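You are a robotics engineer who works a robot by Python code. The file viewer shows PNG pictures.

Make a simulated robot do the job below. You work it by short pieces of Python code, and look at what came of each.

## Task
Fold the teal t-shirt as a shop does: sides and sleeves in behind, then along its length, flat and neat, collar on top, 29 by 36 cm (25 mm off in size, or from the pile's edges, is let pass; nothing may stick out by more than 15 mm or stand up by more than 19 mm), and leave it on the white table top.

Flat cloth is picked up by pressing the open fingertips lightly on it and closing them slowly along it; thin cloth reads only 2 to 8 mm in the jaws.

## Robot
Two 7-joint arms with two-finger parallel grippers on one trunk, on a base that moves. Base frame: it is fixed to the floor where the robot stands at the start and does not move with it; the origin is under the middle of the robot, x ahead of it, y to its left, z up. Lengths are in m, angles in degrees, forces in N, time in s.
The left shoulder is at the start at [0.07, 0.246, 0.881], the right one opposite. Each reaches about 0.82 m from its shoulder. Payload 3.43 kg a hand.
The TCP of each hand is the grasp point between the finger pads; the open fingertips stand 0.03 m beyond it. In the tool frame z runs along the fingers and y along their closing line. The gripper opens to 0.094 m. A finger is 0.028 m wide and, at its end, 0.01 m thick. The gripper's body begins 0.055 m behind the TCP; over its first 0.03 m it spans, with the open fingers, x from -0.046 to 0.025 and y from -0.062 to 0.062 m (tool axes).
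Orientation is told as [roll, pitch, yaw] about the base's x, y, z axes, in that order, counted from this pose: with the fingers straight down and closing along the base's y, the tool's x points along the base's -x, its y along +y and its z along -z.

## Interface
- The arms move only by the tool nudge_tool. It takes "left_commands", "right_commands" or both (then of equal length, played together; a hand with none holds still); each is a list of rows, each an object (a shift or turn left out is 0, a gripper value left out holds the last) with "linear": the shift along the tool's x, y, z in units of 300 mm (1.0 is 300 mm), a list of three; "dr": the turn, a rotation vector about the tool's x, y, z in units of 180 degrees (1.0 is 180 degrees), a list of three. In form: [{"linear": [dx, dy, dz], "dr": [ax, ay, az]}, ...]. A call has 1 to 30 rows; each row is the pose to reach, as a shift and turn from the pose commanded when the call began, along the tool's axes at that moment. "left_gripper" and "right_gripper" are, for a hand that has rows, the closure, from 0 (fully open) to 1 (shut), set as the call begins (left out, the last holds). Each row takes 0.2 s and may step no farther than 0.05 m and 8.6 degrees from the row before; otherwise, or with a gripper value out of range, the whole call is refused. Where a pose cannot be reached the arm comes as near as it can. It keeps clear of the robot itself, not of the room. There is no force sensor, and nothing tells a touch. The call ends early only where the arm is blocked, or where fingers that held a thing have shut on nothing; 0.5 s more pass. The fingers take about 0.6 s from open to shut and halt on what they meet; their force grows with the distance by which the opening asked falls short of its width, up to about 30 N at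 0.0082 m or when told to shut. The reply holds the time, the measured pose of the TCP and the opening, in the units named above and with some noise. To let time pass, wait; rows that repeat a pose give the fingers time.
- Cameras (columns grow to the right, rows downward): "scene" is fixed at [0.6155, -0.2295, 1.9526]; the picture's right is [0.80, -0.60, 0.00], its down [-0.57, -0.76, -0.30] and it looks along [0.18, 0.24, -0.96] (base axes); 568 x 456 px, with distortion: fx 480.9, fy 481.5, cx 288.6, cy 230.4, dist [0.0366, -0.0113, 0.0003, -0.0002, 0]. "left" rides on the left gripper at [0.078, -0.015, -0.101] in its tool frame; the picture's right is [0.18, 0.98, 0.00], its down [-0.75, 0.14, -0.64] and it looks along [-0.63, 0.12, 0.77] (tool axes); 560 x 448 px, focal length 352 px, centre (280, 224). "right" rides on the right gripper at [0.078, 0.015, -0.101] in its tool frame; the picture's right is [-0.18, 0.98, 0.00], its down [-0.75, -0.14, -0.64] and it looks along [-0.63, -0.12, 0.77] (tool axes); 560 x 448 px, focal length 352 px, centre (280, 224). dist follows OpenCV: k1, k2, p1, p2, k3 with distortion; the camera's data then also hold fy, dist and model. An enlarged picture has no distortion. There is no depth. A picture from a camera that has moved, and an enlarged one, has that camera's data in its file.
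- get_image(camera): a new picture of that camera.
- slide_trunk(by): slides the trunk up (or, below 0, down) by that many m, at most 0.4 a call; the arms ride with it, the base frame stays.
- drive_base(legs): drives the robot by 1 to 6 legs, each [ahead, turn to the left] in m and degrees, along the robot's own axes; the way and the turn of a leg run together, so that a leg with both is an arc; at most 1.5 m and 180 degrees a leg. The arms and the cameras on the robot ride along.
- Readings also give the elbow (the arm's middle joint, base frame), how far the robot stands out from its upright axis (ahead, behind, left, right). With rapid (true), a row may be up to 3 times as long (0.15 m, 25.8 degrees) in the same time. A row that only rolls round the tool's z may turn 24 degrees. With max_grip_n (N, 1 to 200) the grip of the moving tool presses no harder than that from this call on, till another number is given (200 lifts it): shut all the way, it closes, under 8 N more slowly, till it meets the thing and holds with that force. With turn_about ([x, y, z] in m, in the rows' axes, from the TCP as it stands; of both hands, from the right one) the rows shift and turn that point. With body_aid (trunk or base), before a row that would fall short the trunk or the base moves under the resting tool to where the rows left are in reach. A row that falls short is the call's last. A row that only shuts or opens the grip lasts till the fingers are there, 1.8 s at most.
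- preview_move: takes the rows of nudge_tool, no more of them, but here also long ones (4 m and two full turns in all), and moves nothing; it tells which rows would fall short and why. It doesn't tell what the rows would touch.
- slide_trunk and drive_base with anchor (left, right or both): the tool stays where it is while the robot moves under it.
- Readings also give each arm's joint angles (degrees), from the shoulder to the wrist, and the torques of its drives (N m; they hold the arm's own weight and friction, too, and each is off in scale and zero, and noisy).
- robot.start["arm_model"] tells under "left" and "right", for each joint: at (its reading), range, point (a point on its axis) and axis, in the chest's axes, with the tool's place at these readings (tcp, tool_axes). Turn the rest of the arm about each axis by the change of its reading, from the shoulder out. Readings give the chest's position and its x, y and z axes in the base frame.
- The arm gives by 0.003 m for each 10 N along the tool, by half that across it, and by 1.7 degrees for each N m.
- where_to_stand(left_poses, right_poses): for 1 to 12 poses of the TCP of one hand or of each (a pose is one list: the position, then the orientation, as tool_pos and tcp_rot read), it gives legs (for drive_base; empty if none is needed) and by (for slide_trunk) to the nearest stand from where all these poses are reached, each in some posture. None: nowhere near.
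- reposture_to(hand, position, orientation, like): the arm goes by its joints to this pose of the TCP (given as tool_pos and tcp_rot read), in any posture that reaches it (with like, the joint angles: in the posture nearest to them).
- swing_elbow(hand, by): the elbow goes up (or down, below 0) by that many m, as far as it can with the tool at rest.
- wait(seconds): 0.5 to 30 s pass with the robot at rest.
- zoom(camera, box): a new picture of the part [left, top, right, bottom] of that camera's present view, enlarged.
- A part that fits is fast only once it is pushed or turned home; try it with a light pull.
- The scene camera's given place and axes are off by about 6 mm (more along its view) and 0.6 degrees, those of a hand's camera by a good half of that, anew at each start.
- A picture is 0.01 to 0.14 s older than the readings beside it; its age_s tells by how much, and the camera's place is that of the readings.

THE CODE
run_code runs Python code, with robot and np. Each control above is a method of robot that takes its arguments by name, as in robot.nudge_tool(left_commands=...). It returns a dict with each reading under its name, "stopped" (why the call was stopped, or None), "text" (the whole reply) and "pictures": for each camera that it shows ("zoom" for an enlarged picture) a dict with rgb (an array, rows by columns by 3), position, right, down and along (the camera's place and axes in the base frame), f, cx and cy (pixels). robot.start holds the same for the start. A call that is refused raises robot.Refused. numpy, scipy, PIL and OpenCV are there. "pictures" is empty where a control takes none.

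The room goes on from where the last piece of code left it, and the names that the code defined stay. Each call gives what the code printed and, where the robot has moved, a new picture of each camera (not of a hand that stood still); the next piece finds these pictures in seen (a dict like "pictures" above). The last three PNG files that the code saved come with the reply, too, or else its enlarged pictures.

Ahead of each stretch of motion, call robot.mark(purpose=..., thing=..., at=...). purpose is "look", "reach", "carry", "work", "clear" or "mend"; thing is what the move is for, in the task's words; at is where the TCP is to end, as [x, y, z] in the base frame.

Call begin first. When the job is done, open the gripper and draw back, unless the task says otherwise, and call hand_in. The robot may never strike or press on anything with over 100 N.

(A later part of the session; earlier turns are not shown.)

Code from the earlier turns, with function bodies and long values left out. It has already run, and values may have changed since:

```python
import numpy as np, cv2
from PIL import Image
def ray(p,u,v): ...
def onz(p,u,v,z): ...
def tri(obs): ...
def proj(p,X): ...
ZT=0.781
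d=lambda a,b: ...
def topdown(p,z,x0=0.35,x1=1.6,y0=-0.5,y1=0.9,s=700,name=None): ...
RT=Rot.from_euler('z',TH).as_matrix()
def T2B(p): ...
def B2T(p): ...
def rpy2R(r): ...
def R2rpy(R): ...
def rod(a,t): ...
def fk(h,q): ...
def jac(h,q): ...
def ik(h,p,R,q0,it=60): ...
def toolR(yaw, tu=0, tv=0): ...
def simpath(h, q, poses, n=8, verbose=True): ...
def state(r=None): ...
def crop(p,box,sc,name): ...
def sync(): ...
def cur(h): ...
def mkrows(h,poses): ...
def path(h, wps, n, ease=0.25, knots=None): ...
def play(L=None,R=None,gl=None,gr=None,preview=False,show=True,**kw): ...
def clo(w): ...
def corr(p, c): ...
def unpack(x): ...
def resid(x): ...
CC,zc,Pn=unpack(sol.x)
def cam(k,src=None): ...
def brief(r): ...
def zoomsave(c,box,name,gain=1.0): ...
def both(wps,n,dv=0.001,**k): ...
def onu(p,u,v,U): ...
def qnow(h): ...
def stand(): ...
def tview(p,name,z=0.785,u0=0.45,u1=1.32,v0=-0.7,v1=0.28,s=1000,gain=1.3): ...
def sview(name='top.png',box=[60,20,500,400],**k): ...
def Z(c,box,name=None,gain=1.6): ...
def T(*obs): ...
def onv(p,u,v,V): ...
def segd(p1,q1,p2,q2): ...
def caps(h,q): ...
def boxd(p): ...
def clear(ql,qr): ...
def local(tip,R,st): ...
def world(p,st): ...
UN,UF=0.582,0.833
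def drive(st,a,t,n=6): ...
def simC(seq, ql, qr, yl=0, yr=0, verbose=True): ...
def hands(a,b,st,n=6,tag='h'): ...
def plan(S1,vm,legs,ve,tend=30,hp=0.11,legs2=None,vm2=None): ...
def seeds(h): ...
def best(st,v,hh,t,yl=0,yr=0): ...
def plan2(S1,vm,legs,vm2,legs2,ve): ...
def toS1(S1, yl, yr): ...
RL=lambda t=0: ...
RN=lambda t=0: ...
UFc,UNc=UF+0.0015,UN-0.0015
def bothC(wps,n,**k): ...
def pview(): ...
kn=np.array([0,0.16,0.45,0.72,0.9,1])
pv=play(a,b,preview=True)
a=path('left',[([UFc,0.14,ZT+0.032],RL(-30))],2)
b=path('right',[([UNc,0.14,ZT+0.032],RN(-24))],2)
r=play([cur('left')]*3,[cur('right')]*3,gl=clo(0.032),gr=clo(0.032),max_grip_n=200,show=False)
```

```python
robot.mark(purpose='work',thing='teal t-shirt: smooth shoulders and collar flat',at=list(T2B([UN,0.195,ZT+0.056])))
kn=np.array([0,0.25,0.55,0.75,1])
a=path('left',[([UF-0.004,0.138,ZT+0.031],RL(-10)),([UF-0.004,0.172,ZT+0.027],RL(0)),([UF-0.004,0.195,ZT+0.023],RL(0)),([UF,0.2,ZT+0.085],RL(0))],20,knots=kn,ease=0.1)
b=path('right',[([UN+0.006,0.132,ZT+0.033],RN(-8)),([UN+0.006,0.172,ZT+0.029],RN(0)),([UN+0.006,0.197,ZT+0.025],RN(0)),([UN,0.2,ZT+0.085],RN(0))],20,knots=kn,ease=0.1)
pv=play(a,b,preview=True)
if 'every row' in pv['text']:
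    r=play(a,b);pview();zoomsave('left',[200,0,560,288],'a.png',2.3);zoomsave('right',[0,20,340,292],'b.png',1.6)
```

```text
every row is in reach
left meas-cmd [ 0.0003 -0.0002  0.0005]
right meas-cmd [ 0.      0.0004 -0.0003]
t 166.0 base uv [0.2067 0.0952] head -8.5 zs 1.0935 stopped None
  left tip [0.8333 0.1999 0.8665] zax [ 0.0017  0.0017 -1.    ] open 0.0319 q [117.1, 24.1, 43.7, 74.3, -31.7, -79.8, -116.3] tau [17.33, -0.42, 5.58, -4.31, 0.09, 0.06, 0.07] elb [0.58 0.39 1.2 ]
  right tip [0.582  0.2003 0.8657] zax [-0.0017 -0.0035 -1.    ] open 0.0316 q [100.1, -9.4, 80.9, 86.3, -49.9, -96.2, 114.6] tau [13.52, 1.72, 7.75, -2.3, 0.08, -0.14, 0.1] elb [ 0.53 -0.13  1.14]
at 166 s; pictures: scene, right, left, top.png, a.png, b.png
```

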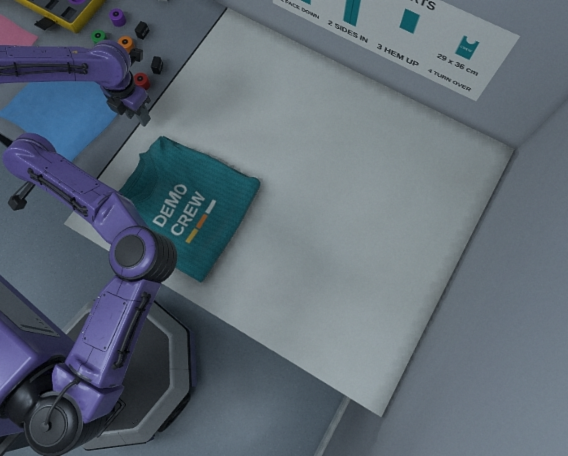

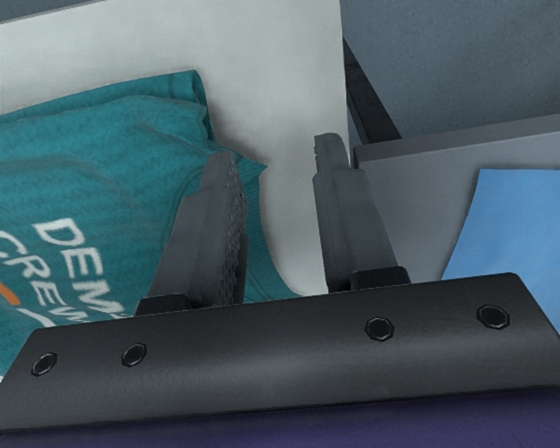

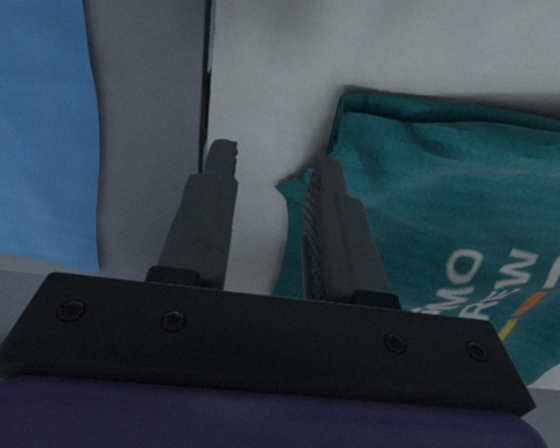

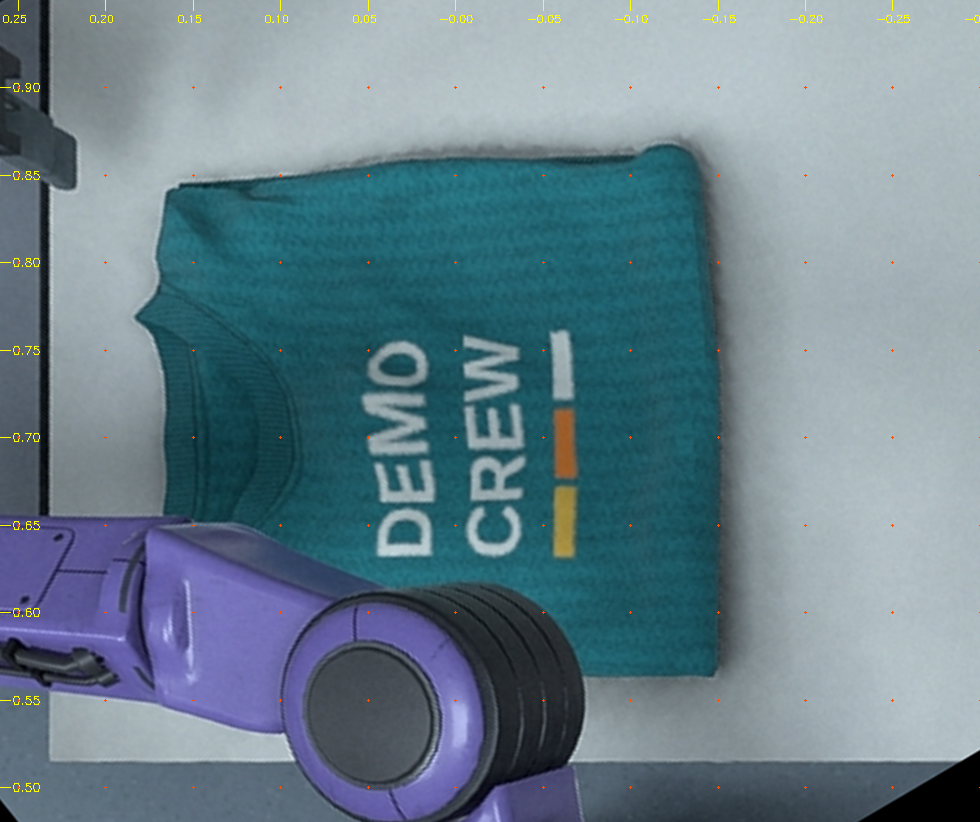

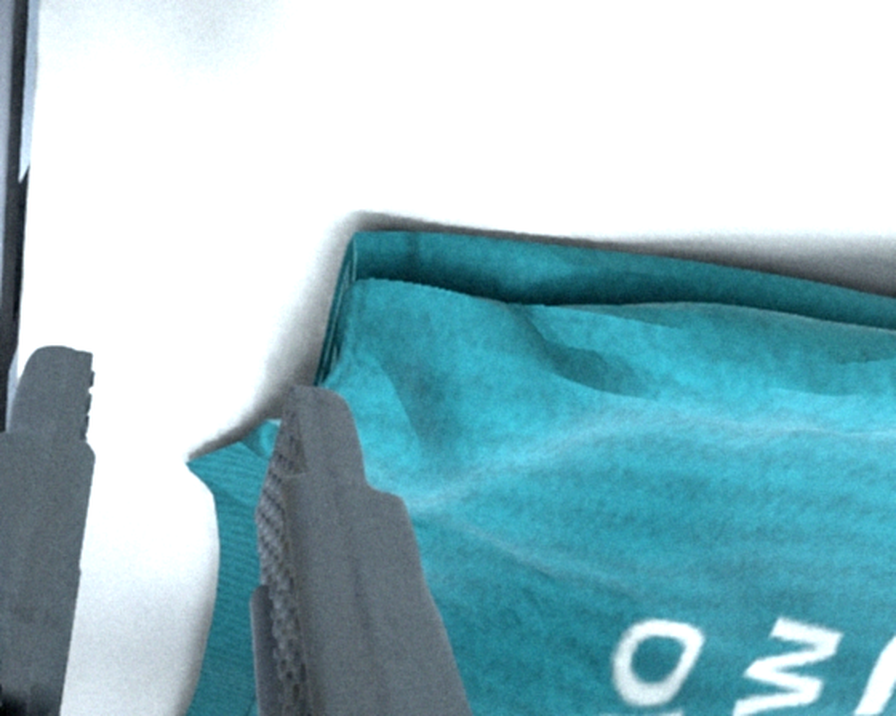

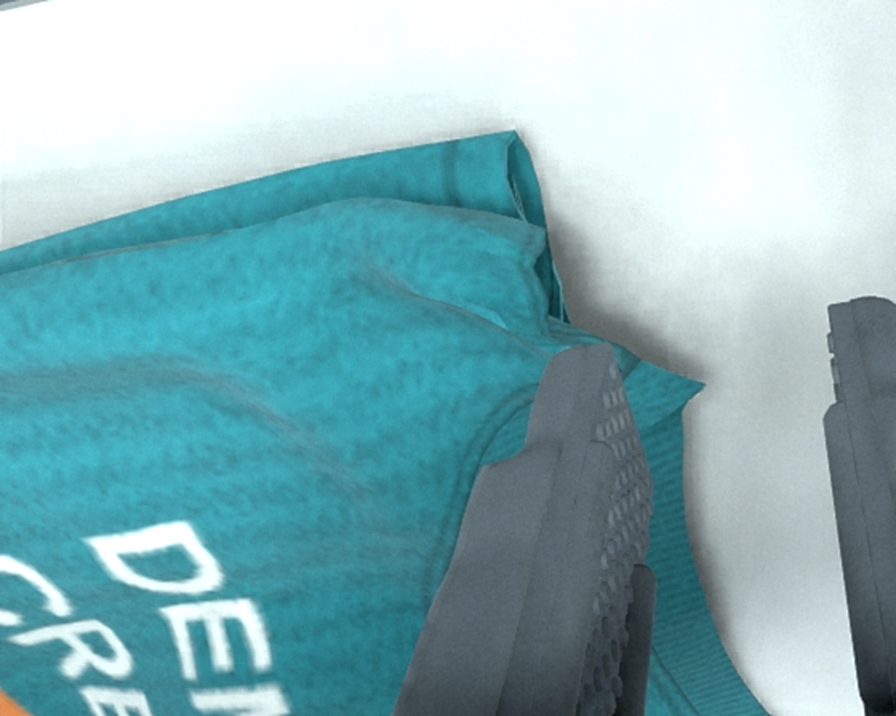

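```python
P10={k:dict(v) for k,v in seen.items()}
zl=Z('left',[200,0,560,288]);zr=Z('right',[0,20,340,292]);zs_=Z('scene',[115,125,275,285],'c.png',1.6)
Lc,Rc_,Sc=cam('left'),cam('right'),cam('scene')
for z in (0.782,0.79):
    print(z,'neck far',B2T(onz(zl,188/1.6,461/1.6,z)),'neck near',B2T(onz(zr,706/1.6,384/1.6,z)),'scene far',B2T(onz(Sc,139,156,z)))
    print('  hem far',B2T(onz(zl,354/1.6,233/1.6,z)),'hem near',B2T(onz(zr,514/1.6,131/1.6,z)))
```

```text
0.782 neck far [0.7722 0.1908 0.782 ] neck near [0.6273 0.1834 0.782 ] scene far [0.7671 0.1859 0.782 ]
  hem far [0.8454 0.1623 0.782 ] hem near [0.5572 0.1548 0.782 ]
0.79 neck far [0.7774 0.1917 0.79  ] neck near [0.6227 0.1846 0.79  ] scene far [0.7652 0.1816 0.79  ]
  hem far [0.848  0.1642 0.79  ] hem near [0.5552 0.1571 0.79  ]
at 166 s; pictures: x.png, c.png
```

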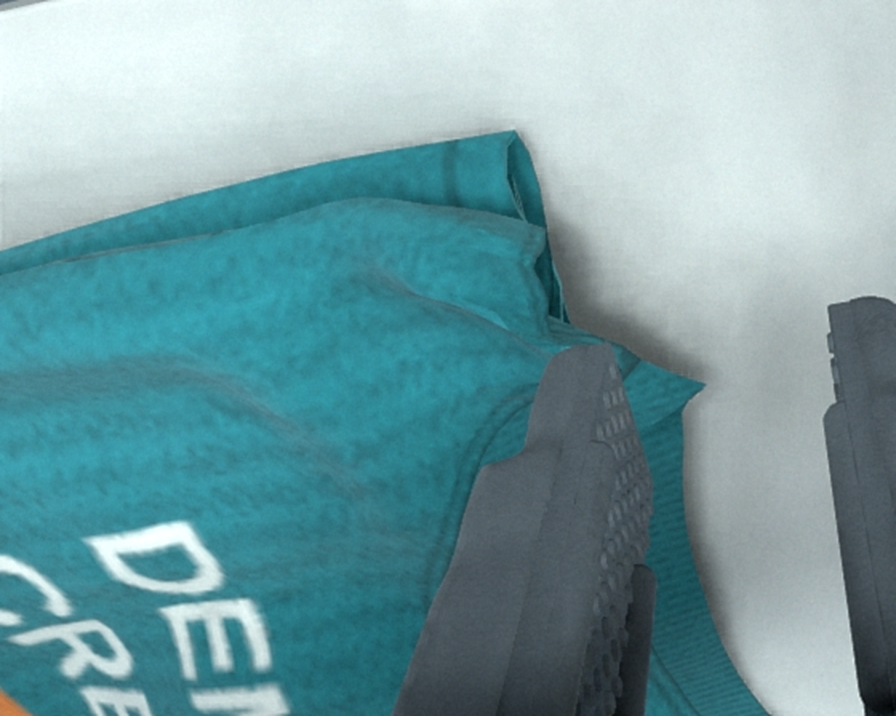

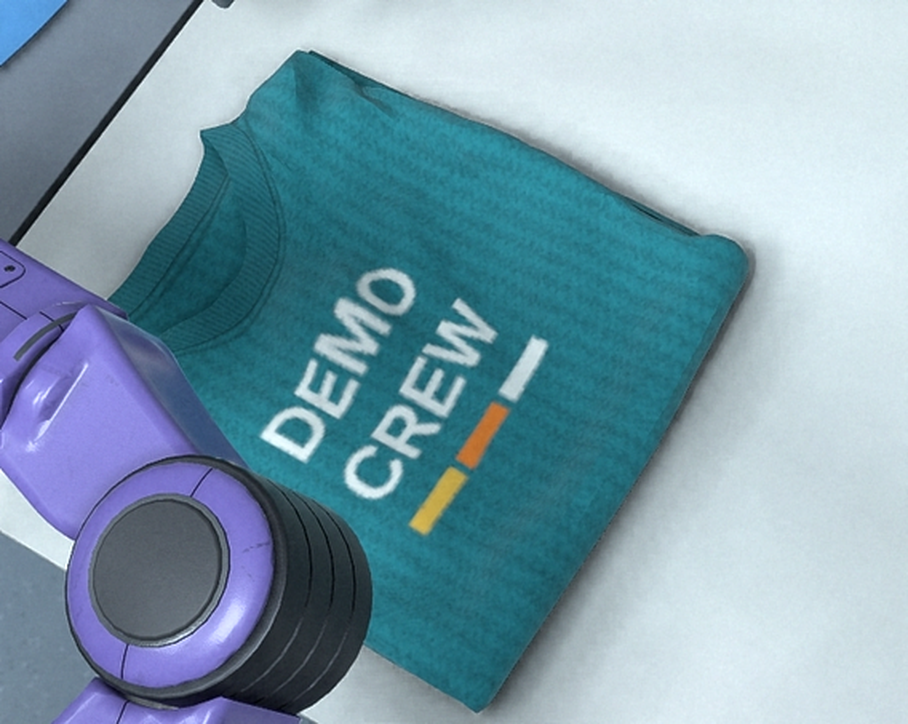

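```python
from scipy.ndimage import uniform_filter, gaussian_filter, median_filter
def grab(c,box):
    return corr(robot.zoom(camera=c,box=box)['pictures']['zoom'],CC[c[0]])
def warp(p,U,V,z):
    X=np.stack([U.ravel(),V.ravel(),np.full(U.size,z)],-1)@RT.T
    uv=proj(p,X).reshape(*U.shape,2).astype(np.float32)
    g=p.get('_g')
    if g is None:
        im=p['rgb'].astype(np.float32);m=((im[...,1]-im[...,0]>0.25*im[...,1])&(im[...,1]>25)).astype(np.float32)
        g=np.dstack([np.log(im[...,1]+im[...,2]+10),m]);p['_g']=g
    o=cv2.remap(g,uv[...,0],uv[...,1],cv2.INTER_LINEAR,borderValue=0)
    return o[...,0],o[...,1]
def mosaic(ps,U,V,z):
    G=np.zeros(U.shape,np.float32);M=np.zeros(U.shape,np.float32)
    for p in ps:
        g,m=warp(p,U,V,z);ok=(m>0.99).astype(np.float32)
        d=gaussian_filter(g*ok,1.0)/(gaussian_filter(ok,1.0)+1e-6)-gaussian_filter(g*ok,4.0)/(gaussian_filter(ok,4.0)+1e-6)
        G+=d*ok;M+=ok
    return G/np.maximum(M,1),(M>0).astype(np.float32)
def hmap(A,Bs,u0=0.54,u1=0.89,v0=-0.19,v1=0.22,win=6):
    U,V=np.meshgrid(u1-np.arange(int((u1-u0)*1000))/1000,v1-np.arange(int((v1-v0)*1000))/1000,indexing='ij')
    hs=np.arange(0,0.052,0.001);C=[]
    for hh in hs:
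        a,ma=mosaic(A,U,V,ZT+hh);a=np.clip(a,-.04,.04);num=0;den=0
        for B in Bs:
            b,mb=mosaic(B,U,V,ZT+hh);b=np.clip(b,-.04,.04);m=ma*mb;w=gaussian_filter(m,win)
            c=gaussian_filter(a*b*m,win)/np.sqrt(gaussian_filter(a*a*m,win)*gaussian_filter(b*b*m,win)+1e-12)
            ww=(w>0.4)*w;num=num+c*ww;den=den+ww
        C.append(np.where(den>0,num/(den+1e-6),0))
    C=np.array(C);return U,V,hs[C.argmax(0)],C.max(0)
def showh(U,V,H,Q,name,th=0.45):
    im=cv2.applyColorMap((np.clip(H/0.05,0,1)*255).astype(np.uint8),cv2.COLORMAP_JET)[...,::-1].copy();im[Q<th]=40
    im=cv2.resize(im,None,fx=2.4,fy=2.4,interpolation=cv2.INTER_NEAREST)
    for i in range(10,H.shape[0],20):
        for j in range(10,H.shape[1],20):
            if Q[i,j]>=th: cv2.putText(im,str(int(round(H[i,j]*1000))),(int(j*2.4)-8,int(i*2.4)+4),0,0.42,(0,0,0),1)
    for i in range(0,H.shape[0],50): cv2.putText(im,'%.2f'%U[i,0],(0,int(i*2.4)+10),0,0.4,(255,255,255),1)
    for j in range(0,H.shape[1],50): cv2.putText(im,'%.2f'%V[0,j],(int(j*2.4),im.shape[0]-4),0,0.4,(255,255,255),1)
    Image.fromarray(im).save(name)
SA=[grab('scene',b) for b in ([110,130,200,205],[180,130,270,215],[110,190,200,270],[170,205,260,290])]
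LB=[grab('left',[260,80,560,390])];RB=[grab('right',[0,60,310,370])]
U_,V_,H_,Q_=hmap(SA,[LB,RB]);showh(U_,V_,H_,Q_,'h.png')
```

```text
at 166 s; pictures: h.png
```

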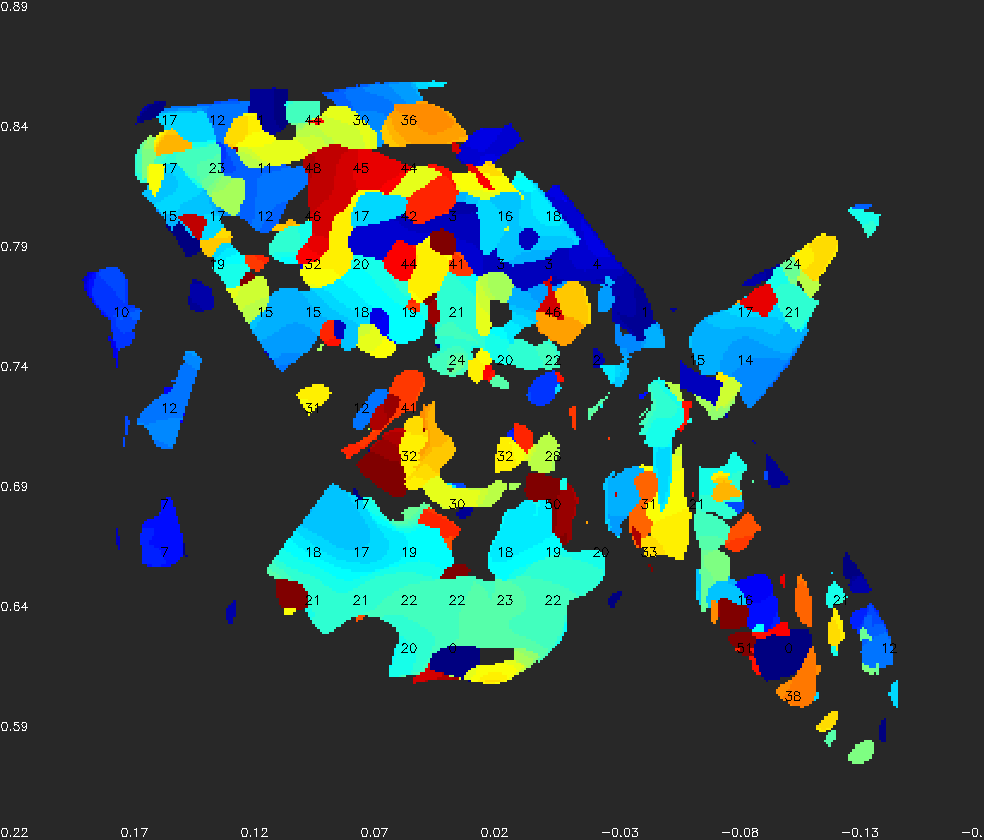

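```python
robot.mark(purpose='reach',thing='teal t-shirt: fold end (hold down) and neck point',at=list(T2B([0.70,-0.133,ZT+0.036])))
s0=stand()
simpath('right',qnow('right'),[([0.64,0.03,ZT+0.09],toolR(45),s0),([0.70,-0.133,ZT+0.075],toolR(90),s0),([0.70,-0.133,ZT+0.005],toolR(90),s0)])
a=path('left',[([0.768,0.179,ZT+0.055],RL(0))],16);b=path('right',[([0.70,-0.133,ZT+0.08],toolR(90))],16,ease=0.2)
pv=play(a,b,preview=True)
if 'every row' in pv['text']:
    r=play(a,b,gl=clo(0.004),gr=0);pview()
```

```text
right [0.64 0.03 0.87] err 0.000/0.000 [  92.   21.   88.  102.  -55. -107.   61.] elbow [ 0.51 -0.28  1.1 ] vmin -0.28
right [ 0.7  -0.13  0.86] err 0.000/0.000 [  80.   40.  100.   97.  -59. -115.   -4.] elbow [ 0.45 -0.36  1.06] vmin -0.36
right [ 0.7  -0.13  0.79] err 0.000/0.000 [  72.   39.   99.   95.  -70. -107.  -10.] elbow [ 0.45 -0.35  1.02] vmin -0.36
every row is in reach
left meas-cmd [ 0.0001 -0.     -0.    ]
right meas-cmd [-0.0002  0.0005 -0.0003]
t 169.6 base uv [0.2067 0.0952] head -8.5 zs 1.0934 stopped None
  left tip [0.7681 0.179  0.836 ] zax [ 0.0017  0.0017 -1.    ] open 0.0041 q [121.4, 25.7, 40.6, 91.7, -39.0, -69.4, -108.0] tau [15.99, -1.47, 6.2, -3.78, 0.03, 0.17, 0.1] elb [0.57 0.4  1.22]
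  right tip [ 0.6999 -0.1326  0.8607] zax [ 0.0017 -0.0017 -1.    ] open 0.094 q [81.6, 40.4, 98.4, 97.2, -58.1, -114.8, -4.4] tau [15.99, 1.02, 7.98, 0.43, -0.03, -0.17, 0.09] elb [ 0.45 -0.36  1.06]
at 170 s; pictures: scene, right, left, top.png
```

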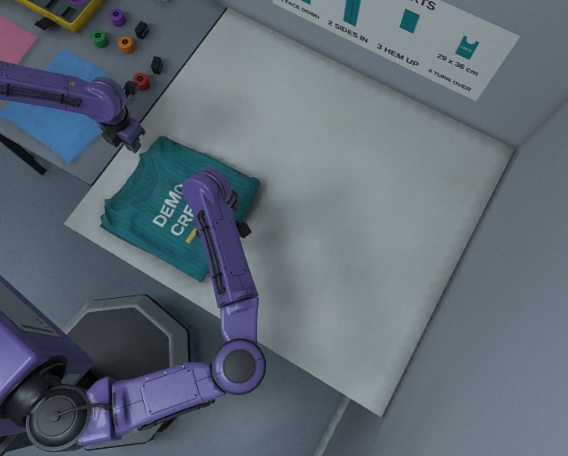

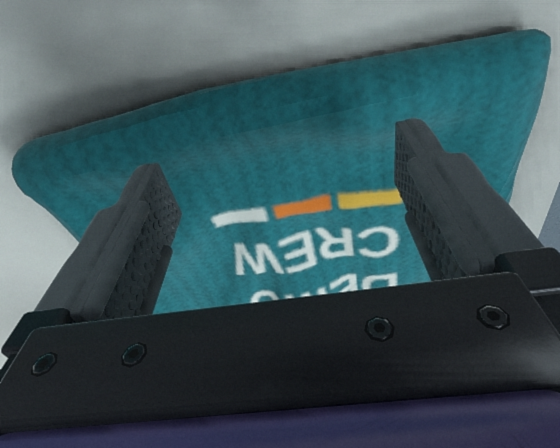

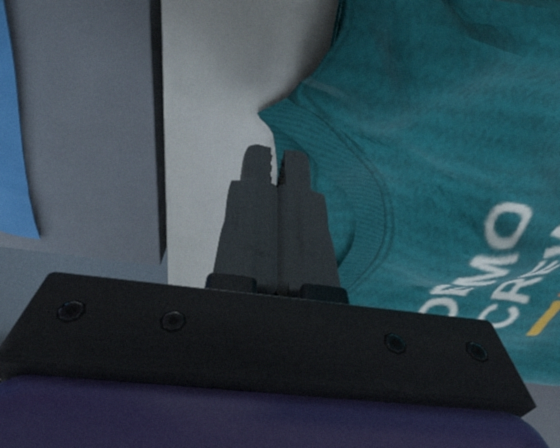

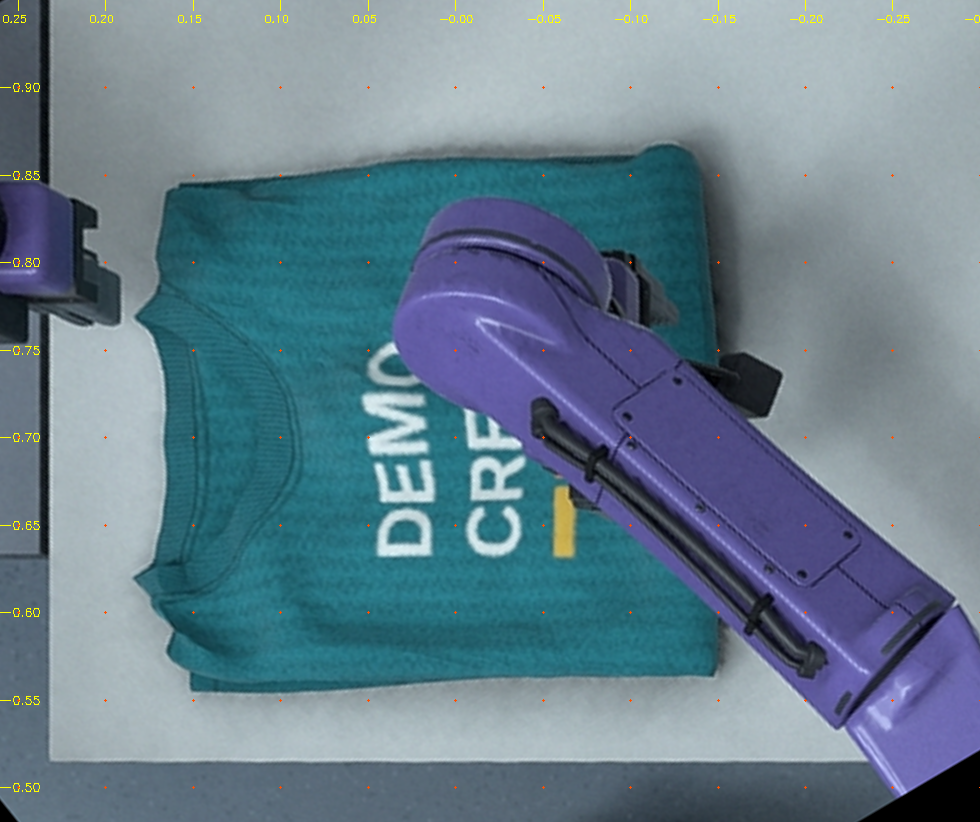

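```python
P11={k:dict(v) for k,v in seen.items()}
Lc,Rc_,Sc=cam('left'),cam('right'),cam('scene')
for px in [(545,30),(450,43),(380,54),(280,72),(180,94),(100,119),(25,143)]:
    print(px,B2T(onz(Rc_,*px,0.788)),B2T(onz(Rc_,*px,0.793)))
print('neck far',B2T(tri([(Lc,258,113),(cam('left',P10),276,186)])[0]),B2T(onz(Lc,258,113,0.785)))
SA2=[grab('scene',b) for b in ([95,130,185,205],[90,185,180,257],[190,150,280,222],[160,220,250,292])]
RB2=[grab('right',[0,10,300,300]),grab('right',[260,10,560,300])]
def shifted(ps,du,dv):
    out=[]
    for p in ps:
        q=dict(p);q['position']=np.array(p['position'])+T2B([du,dv,0]);out.append(q)
    return out
def align(A,B,axis,rng=np.arange(-0.008,0.0081,0.002),**k):
    sc=[]
    for d in rng:
        U,V,H,Q=hmap(A,[shifted(B,*(np.array(axis)*d))],**k);sc.append((Q>0.6).sum())
    print(dict(zip(np.round(rng,3).tolist(),sc)));return rng[int(np.argmax(sc))]
Sall=SA+SA2
dL=align(Sall,LB,(-0.7,0.7),u0=0.72,u1=0.87,v0=-0.02,v1=0.2)
dR=align(Sall,RB2,(1,0),u0=0.55,u1=0.87,v0=-0.16,v1=-0.02)
dR1=align(Sall,RB,(0,1),u0=0.55,u1=0.72,v0=-0.02,v1=0.2)
U_,V_,H_,Q_=hmap(Sall,[shifted(LB,-0.7*dL,0.7*dL),shifted(RB,0,dR1),shifted(RB2,dR,0)],win=5);showh(U_,V_,H_,Q_,'h.png',0.5)
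zoomsave('scene',[90,170,180,260],'c.png',1.7);
```

```text
(545, 30) [ 0.5585 -0.1453  0.788 ] [ 0.5616 -0.1469  0.793 ]
(450, 43) [ 0.6058 -0.1479  0.788 ] [ 0.6078 -0.1494  0.793 ]
(380, 54) [ 0.642  -0.1492  0.788 ] [ 0.6431 -0.1507  0.793 ]
(280, 72) [ 0.6964 -0.15    0.788 ] [ 0.6961 -0.1514  0.793 ]
(180, 94) [ 0.7551 -0.1486  0.788 ] [ 0.7534 -0.1501  0.793 ]
(100, 119) [ 0.8078 -0.1432  0.788 ] [ 0.8048 -0.1448  0.793 ]
(25, 143) [ 0.8623 -0.1373  0.788 ] [ 0.858  -0.1391  0.793 ]
neck far [0.7718 0.1907 0.7826] [0.7727 0.191  0.785 ]
{-0.008: np.int64(6330), -0.006: np.int64(7979), -0.004: np.int64(9886), -0.002: np.int64(13339), 0.0: np.int64(9556), 0.002: np.int64(8313), 0.004: np.int64(7444), 0.006: np.int64(7290), 0.008: np.int64(7663)}
{-0.008: np.int64(5695), -0.006: np.int64(6183), -0.004: np.int64(11457), -0.002: np.int64(26328), 0.0: np.int64(22225), 0.002: np.int64(8483), 0.004: np.int64(5404), 0.006: np.int64(3945), 0.008: np.int64(5305)}
{-0.008: np.int64(6347), -0.006: np.int64(7799), -0.004: np.int64(11490), -0.002: np.int64(14233), 0.0: np.int64(15128), 0.002: np.int64(12400), 0.004: np.int64(8510), 0.006: np.int64(7064), 0.008: np.int64(6780)}
at 170 s; pictures: h.png, c.png
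```

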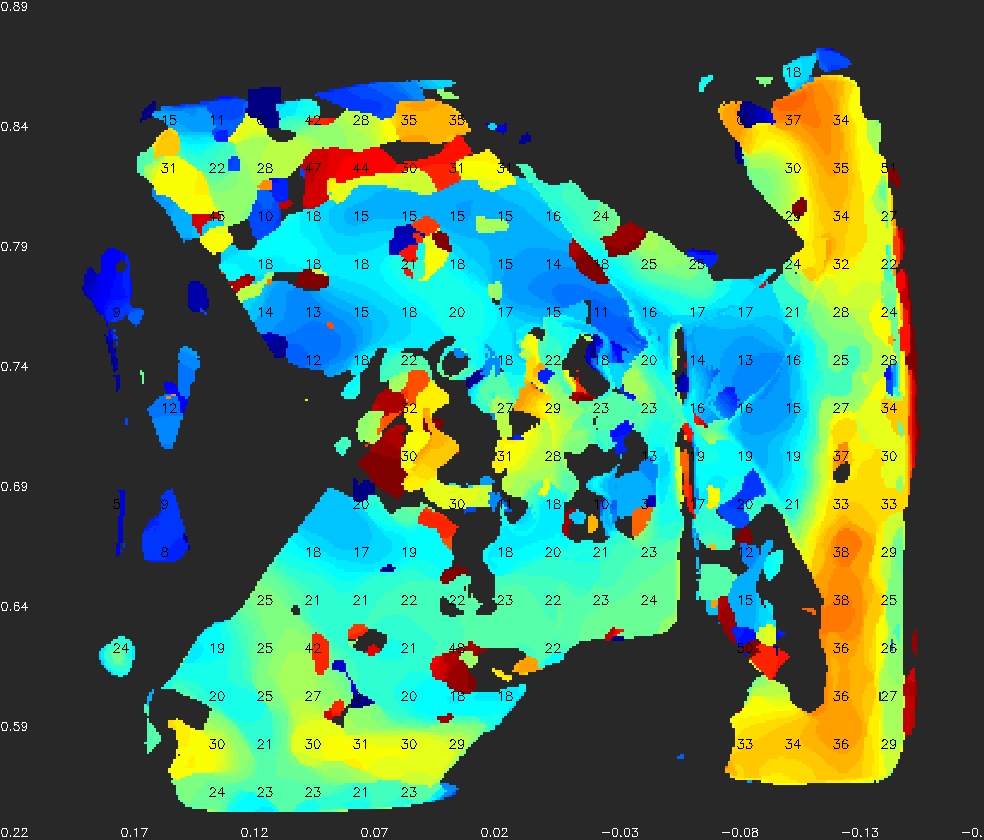

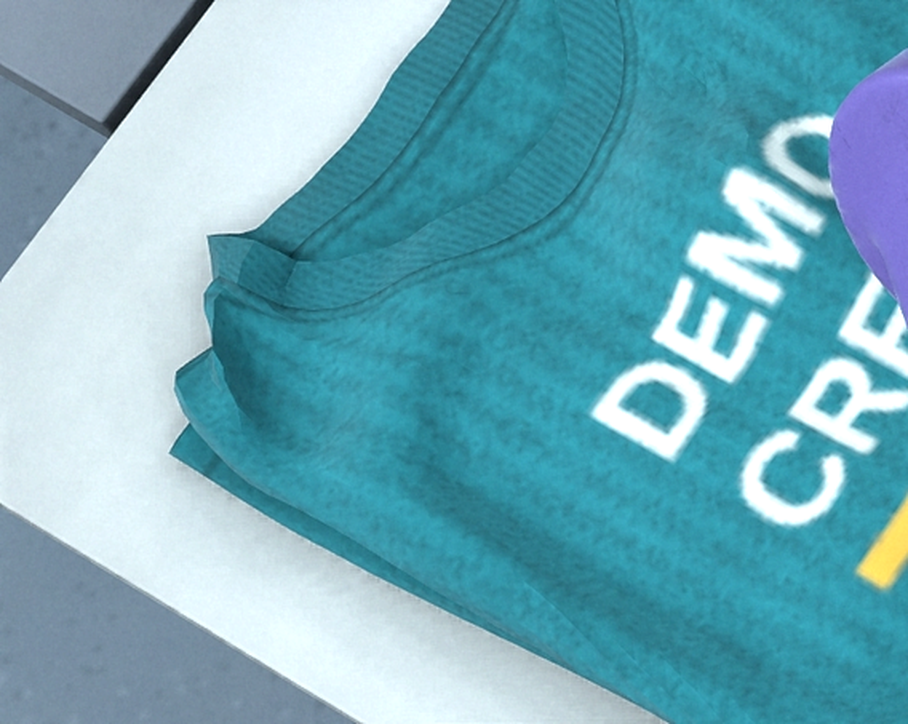

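```python
robot.mark(purpose='work',thing='teal t-shirt: press the fold and draw the collar flat',at=list(T2B([0.768,0.196,ZT+0.031])))
a=path('left',[([0.768,0.181,ZT+0.02],RL(0))],9,ease=0.3);b=path('right',[([0.70,-0.135,0.786],toolR(90))],9,ease=0.3)
r=play(a,b,show=False);brief(r)
a=path('left',[([0.768,0.181,0.7815],RL(0))],4,ease=0.3)
r=play(a,None,show=False);brief(r)
zoomsave('left',[180,70,440,278],'a.png',2.3);zoomsave('right',[60,0,500,300],'b.png',1.6);
```

```text
172.0  | left cmdz 0.8010 dz 0.3 tau 15.4 -4.0 0.08 op 0.0041 | right cmdz 0.7860 dz 2.8 tau 13.3 0.3 -0.30 op 0.094
173.1  | left cmdz 0.7815 dz 1.3 tau 15.2 -3.3 0.23 op 0.0038 | right cmdz 0.7860 dz 2.9 tau 12.9 0.4 -0.19 op 0.094
at 173 s; pictures: scene, right, left, a.png, b.png
```

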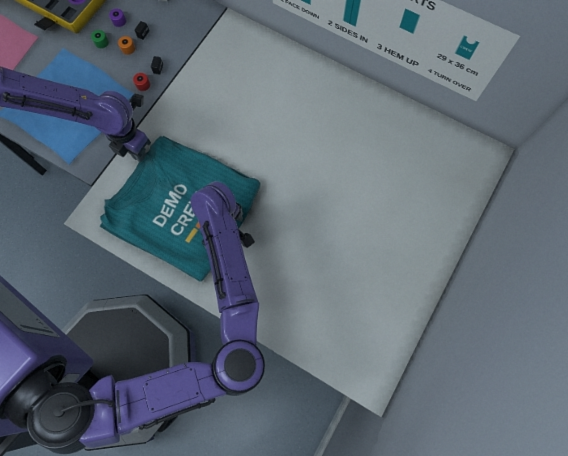

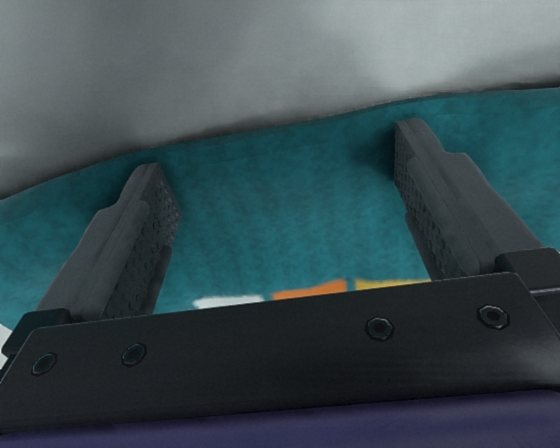

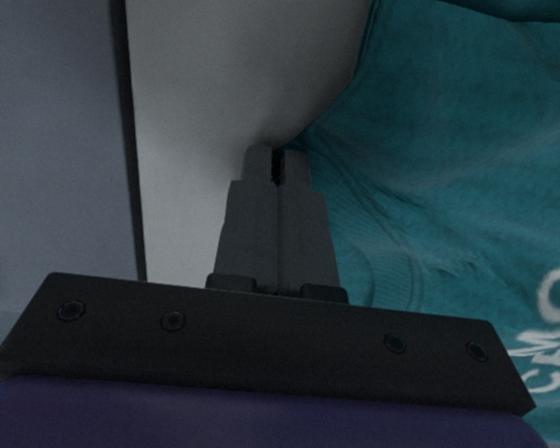

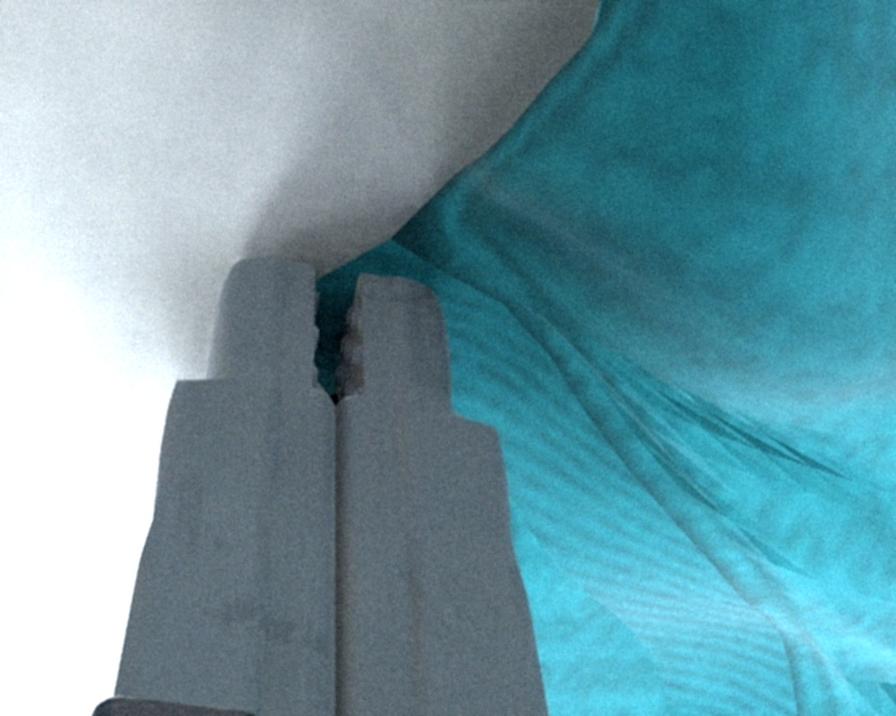

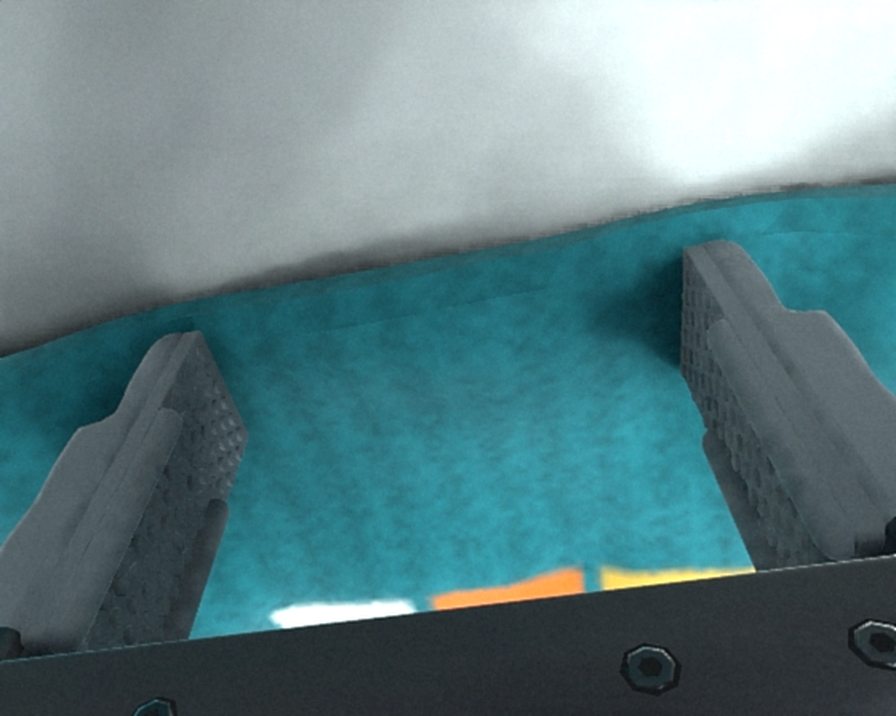

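```python
a=path('left',[([0.769,0.199,0.7815],RL(0))],6,ease=0.2)
r=play(a,None,show=False);brief(r)
a=path('left',[([0.769,0.199,ZT+0.03],RL(0)),([0.72,0.19,ZT+0.055],RL(0)),([0.628,0.174,ZT+0.055],RL(0))],11,ease=0.2)
pv=play(a,None,preview=True)
if 'every row' in pv['text']:
    r=play(a,None);pview();zoomsave('left',[180,40,440,248],'a.png',2.3)
```

```text
174.6  | left cmdz 0.7815 dz 0.9 tau 15.1 -3.1 -0.12 op 0.0041 | right cmdz 0.7860 dz 2.9 tau 12.8 0.5 -0.14 op 0.094
every row is in reach
left meas-cmd [-0.0008  0.0001  0.0007]
t 177.4 base uv [0.2067 0.0952] head -8.5 zs 1.0928 stopped None
  left tip [0.6272 0.1741 0.8367] zax [ 0.0017  0.     -1.    ] open 0.0041 q [135.9, 28.5, 35.8, 123.4, -49.3, -57.7, -90.2] tau [12.33, -1.14, 5.18, -2.73, -0.02, 0.18, 0.07] elb [0.53 0.42 1.26]
  right tip [ 0.6992 -0.1343  0.7889] zax [-0.0052 -0.0017 -1.    ] open 0.094 q [72.8, 39.5, 98.2, 94.8, -68.9, -107.5, -9.7] tau [13.28, 1.44, 5.73, 0.55, -0.3, -0.21, 0.01] elb [ 0.45 -0.35  1.02]
at 178 s; pictures: scene, left, top.png, a.png
```

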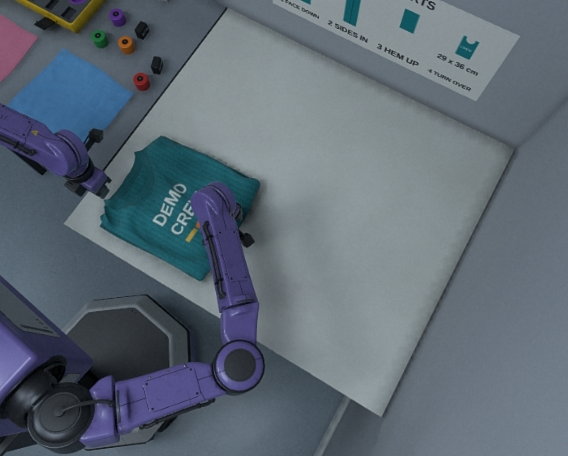

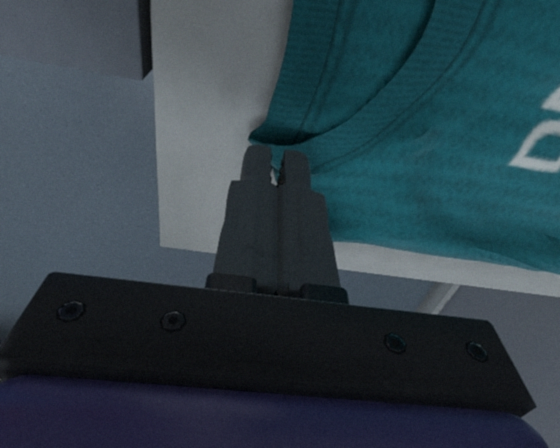

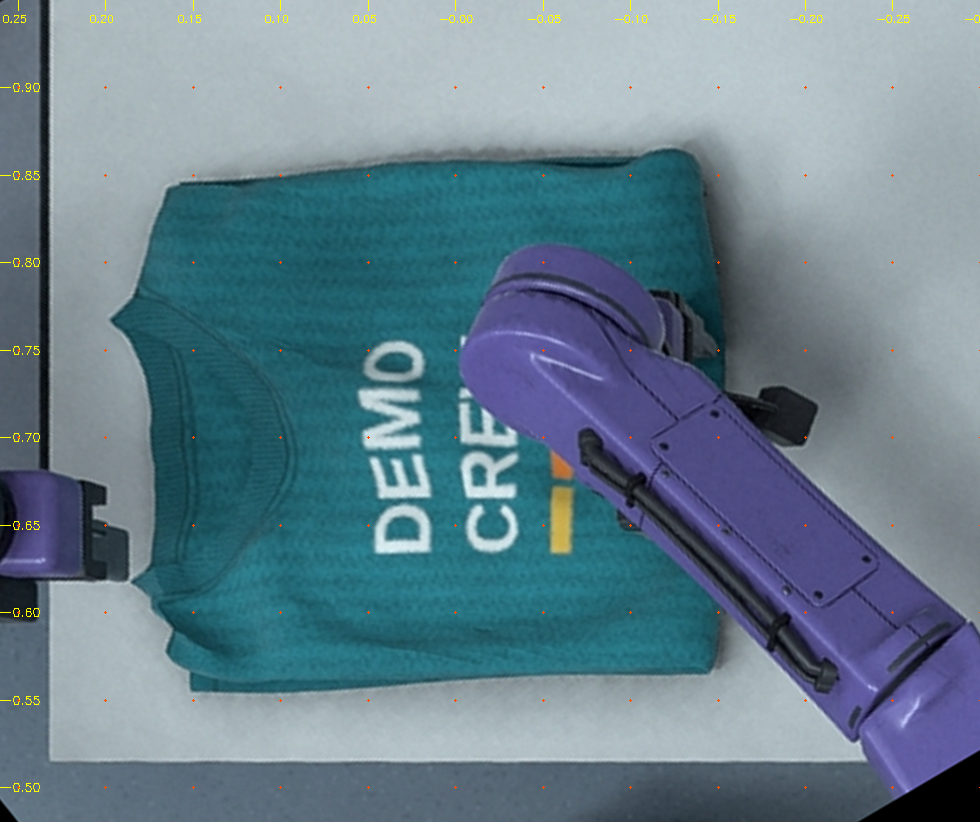

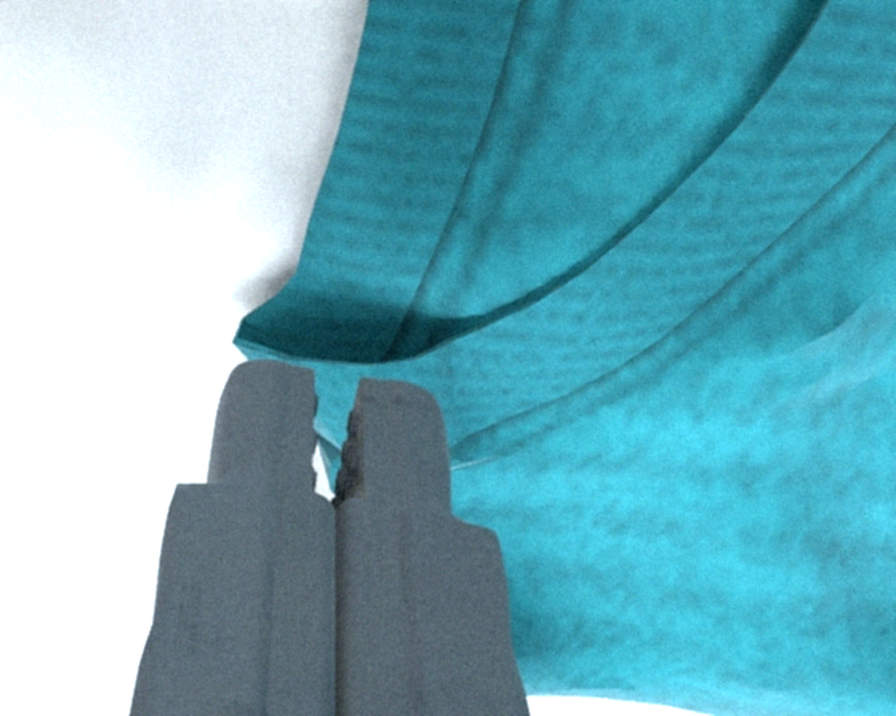

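```python
zs_=Z('scene',[90,170,150,220],'c.png',1.6)
Lc=cam('left')
print(B2T(tri([(Lc,248,139),(cam('right',P10),267,166)])[0]),B2T(onz(Lc,248,139,0.80)))
a=path('left',[([0.622,0.174,ZT+0.02],RL(0)),([0.622,0.176,0.7815],RL(0))],8,ease=0.3)
r=play(a,None,show=False);brief(r)
zoomsave('left',[180,70,440,278],'a.png',2.3);
```

```text
[0.6201 0.1871 0.7952] [0.623  0.1894 0.8   ]
179.4  | left cmdz 0.7815 dz 1.7 tau 11.2 -1.9 0.17 op 0.0041 | right cmdz 0.7860 dz 3.0 tau 13.2 0.4 -0.19 op 0.094
at 179 s; pictures: scene, left, c.png, a.png
```

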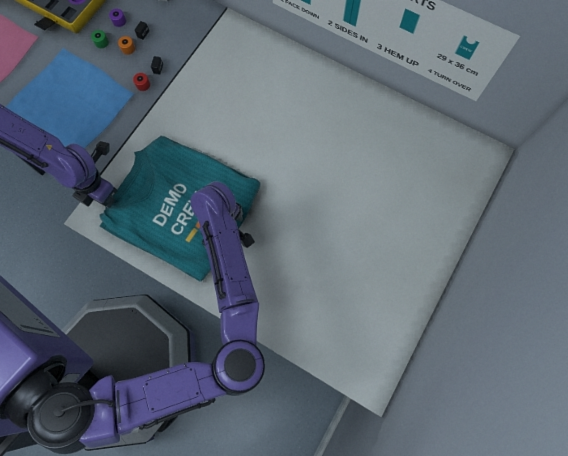

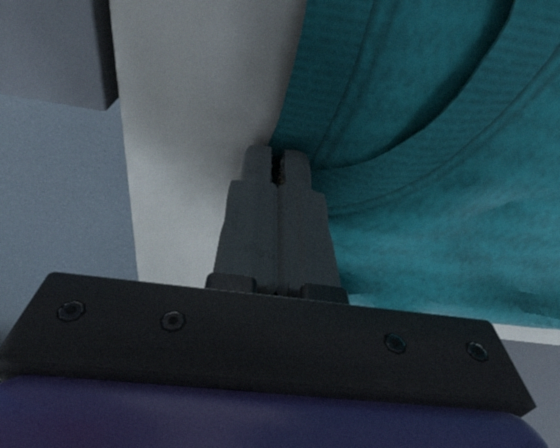

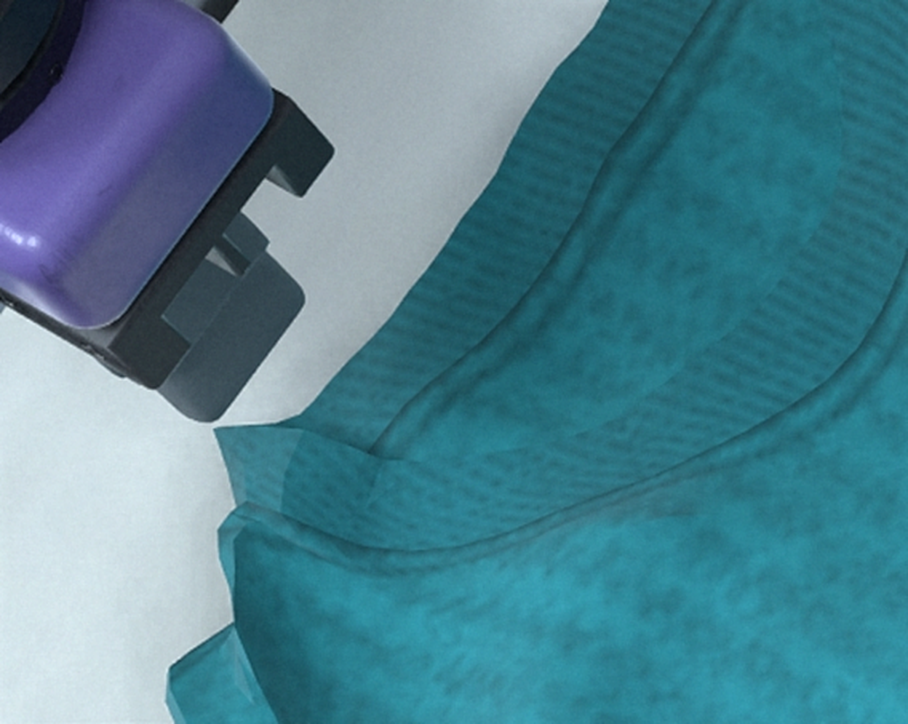

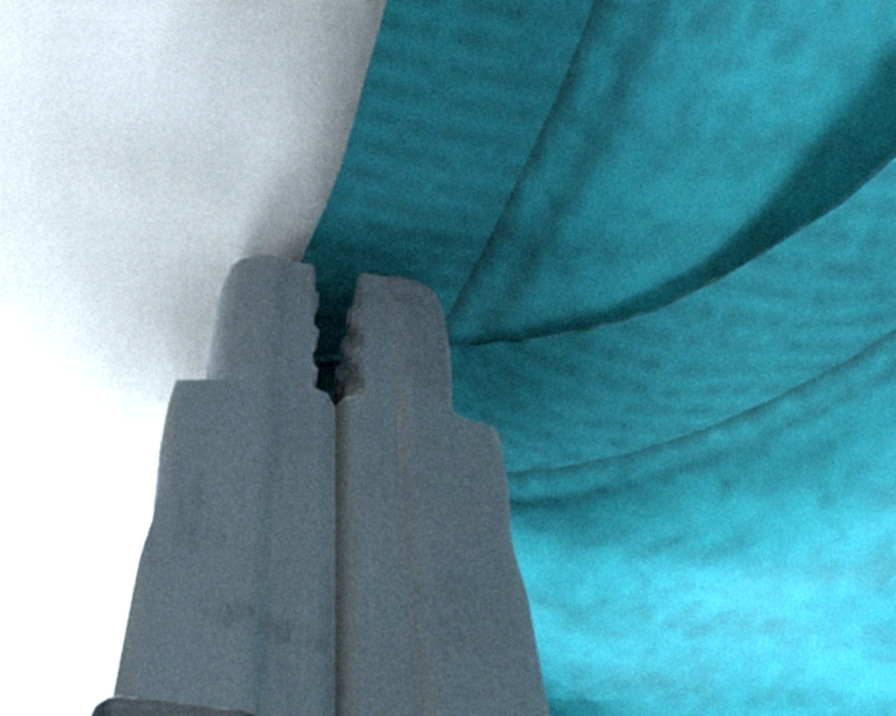

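```python
a=path('left',[([0.621,0.197,0.7815],RL(0))],6,ease=0.2)
r=play(a,None,show=False);brief(r)
a=path('left',[([0.621,0.197,ZT+0.03],RL(0)),([0.63,0.2,ZT+0.08],RL(0))],7,ease=0.25);b=path('right',[([0.70,-0.135,ZT+0.08],toolR(90))],7,ease=0.25)
r=play(a,b);pview()
Rc_=cam('right')
RB3=[grab('right',[0,10,300,300]),grab('right',[260,10,560,300])]
SA3=[grab('scene',b) for b in ([95,130,185,205],[90,185,180,257],[190,150,280,222],[160,220,250,292])]
U_,V_,H_,Q_=hmap(SA3,[shifted(RB3,-0.0015,0)],win=5);showh(U_,V_,H_,Q_,'h.png',0.5)
```

```text
181.2  | left cmdz 0.7815 dz 1.1 tau 11.3 -1.4 -0.14 op 0.0041 | right cmdz 0.7860 dz 2.9 tau 12.9 0.5 -0.31 op 0.094
left meas-cmd [ 0.0001 -0.0001 -0.0003]
right meas-cmd [ 0.     -0.0002 -0.0004]
t 183.0 base uv [0.2067 0.0952] head -8.5 zs 1.093 stopped None
  left tip [0.6301 0.2    0.8607] zax [ 0.      0.0017 -1.    ] open 0.0041 q [141.8, 33.6, 33.0, 125.6, -45.9, -61.3, -94.2] tau [11.26, -1.43, 5.48, -3.09, 0.08, 0.05, 0.11] elb [0.51 0.45 1.27]
  right tip [ 0.7001 -0.1353  0.8606] zax [ 0.0017 -0.0035 -1.    ] open 0.094 q [81.7, 40.7, 98.3, 97.2, -58.1, -114.8, -4.6] tau [15.98, -0.05, 8.05, 0.18, 0.14, -0.25, 0.07] elb [ 0.45 -0.36  1.06]
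at 183 s; pictures: scene, right, left, top.png, h.png
```

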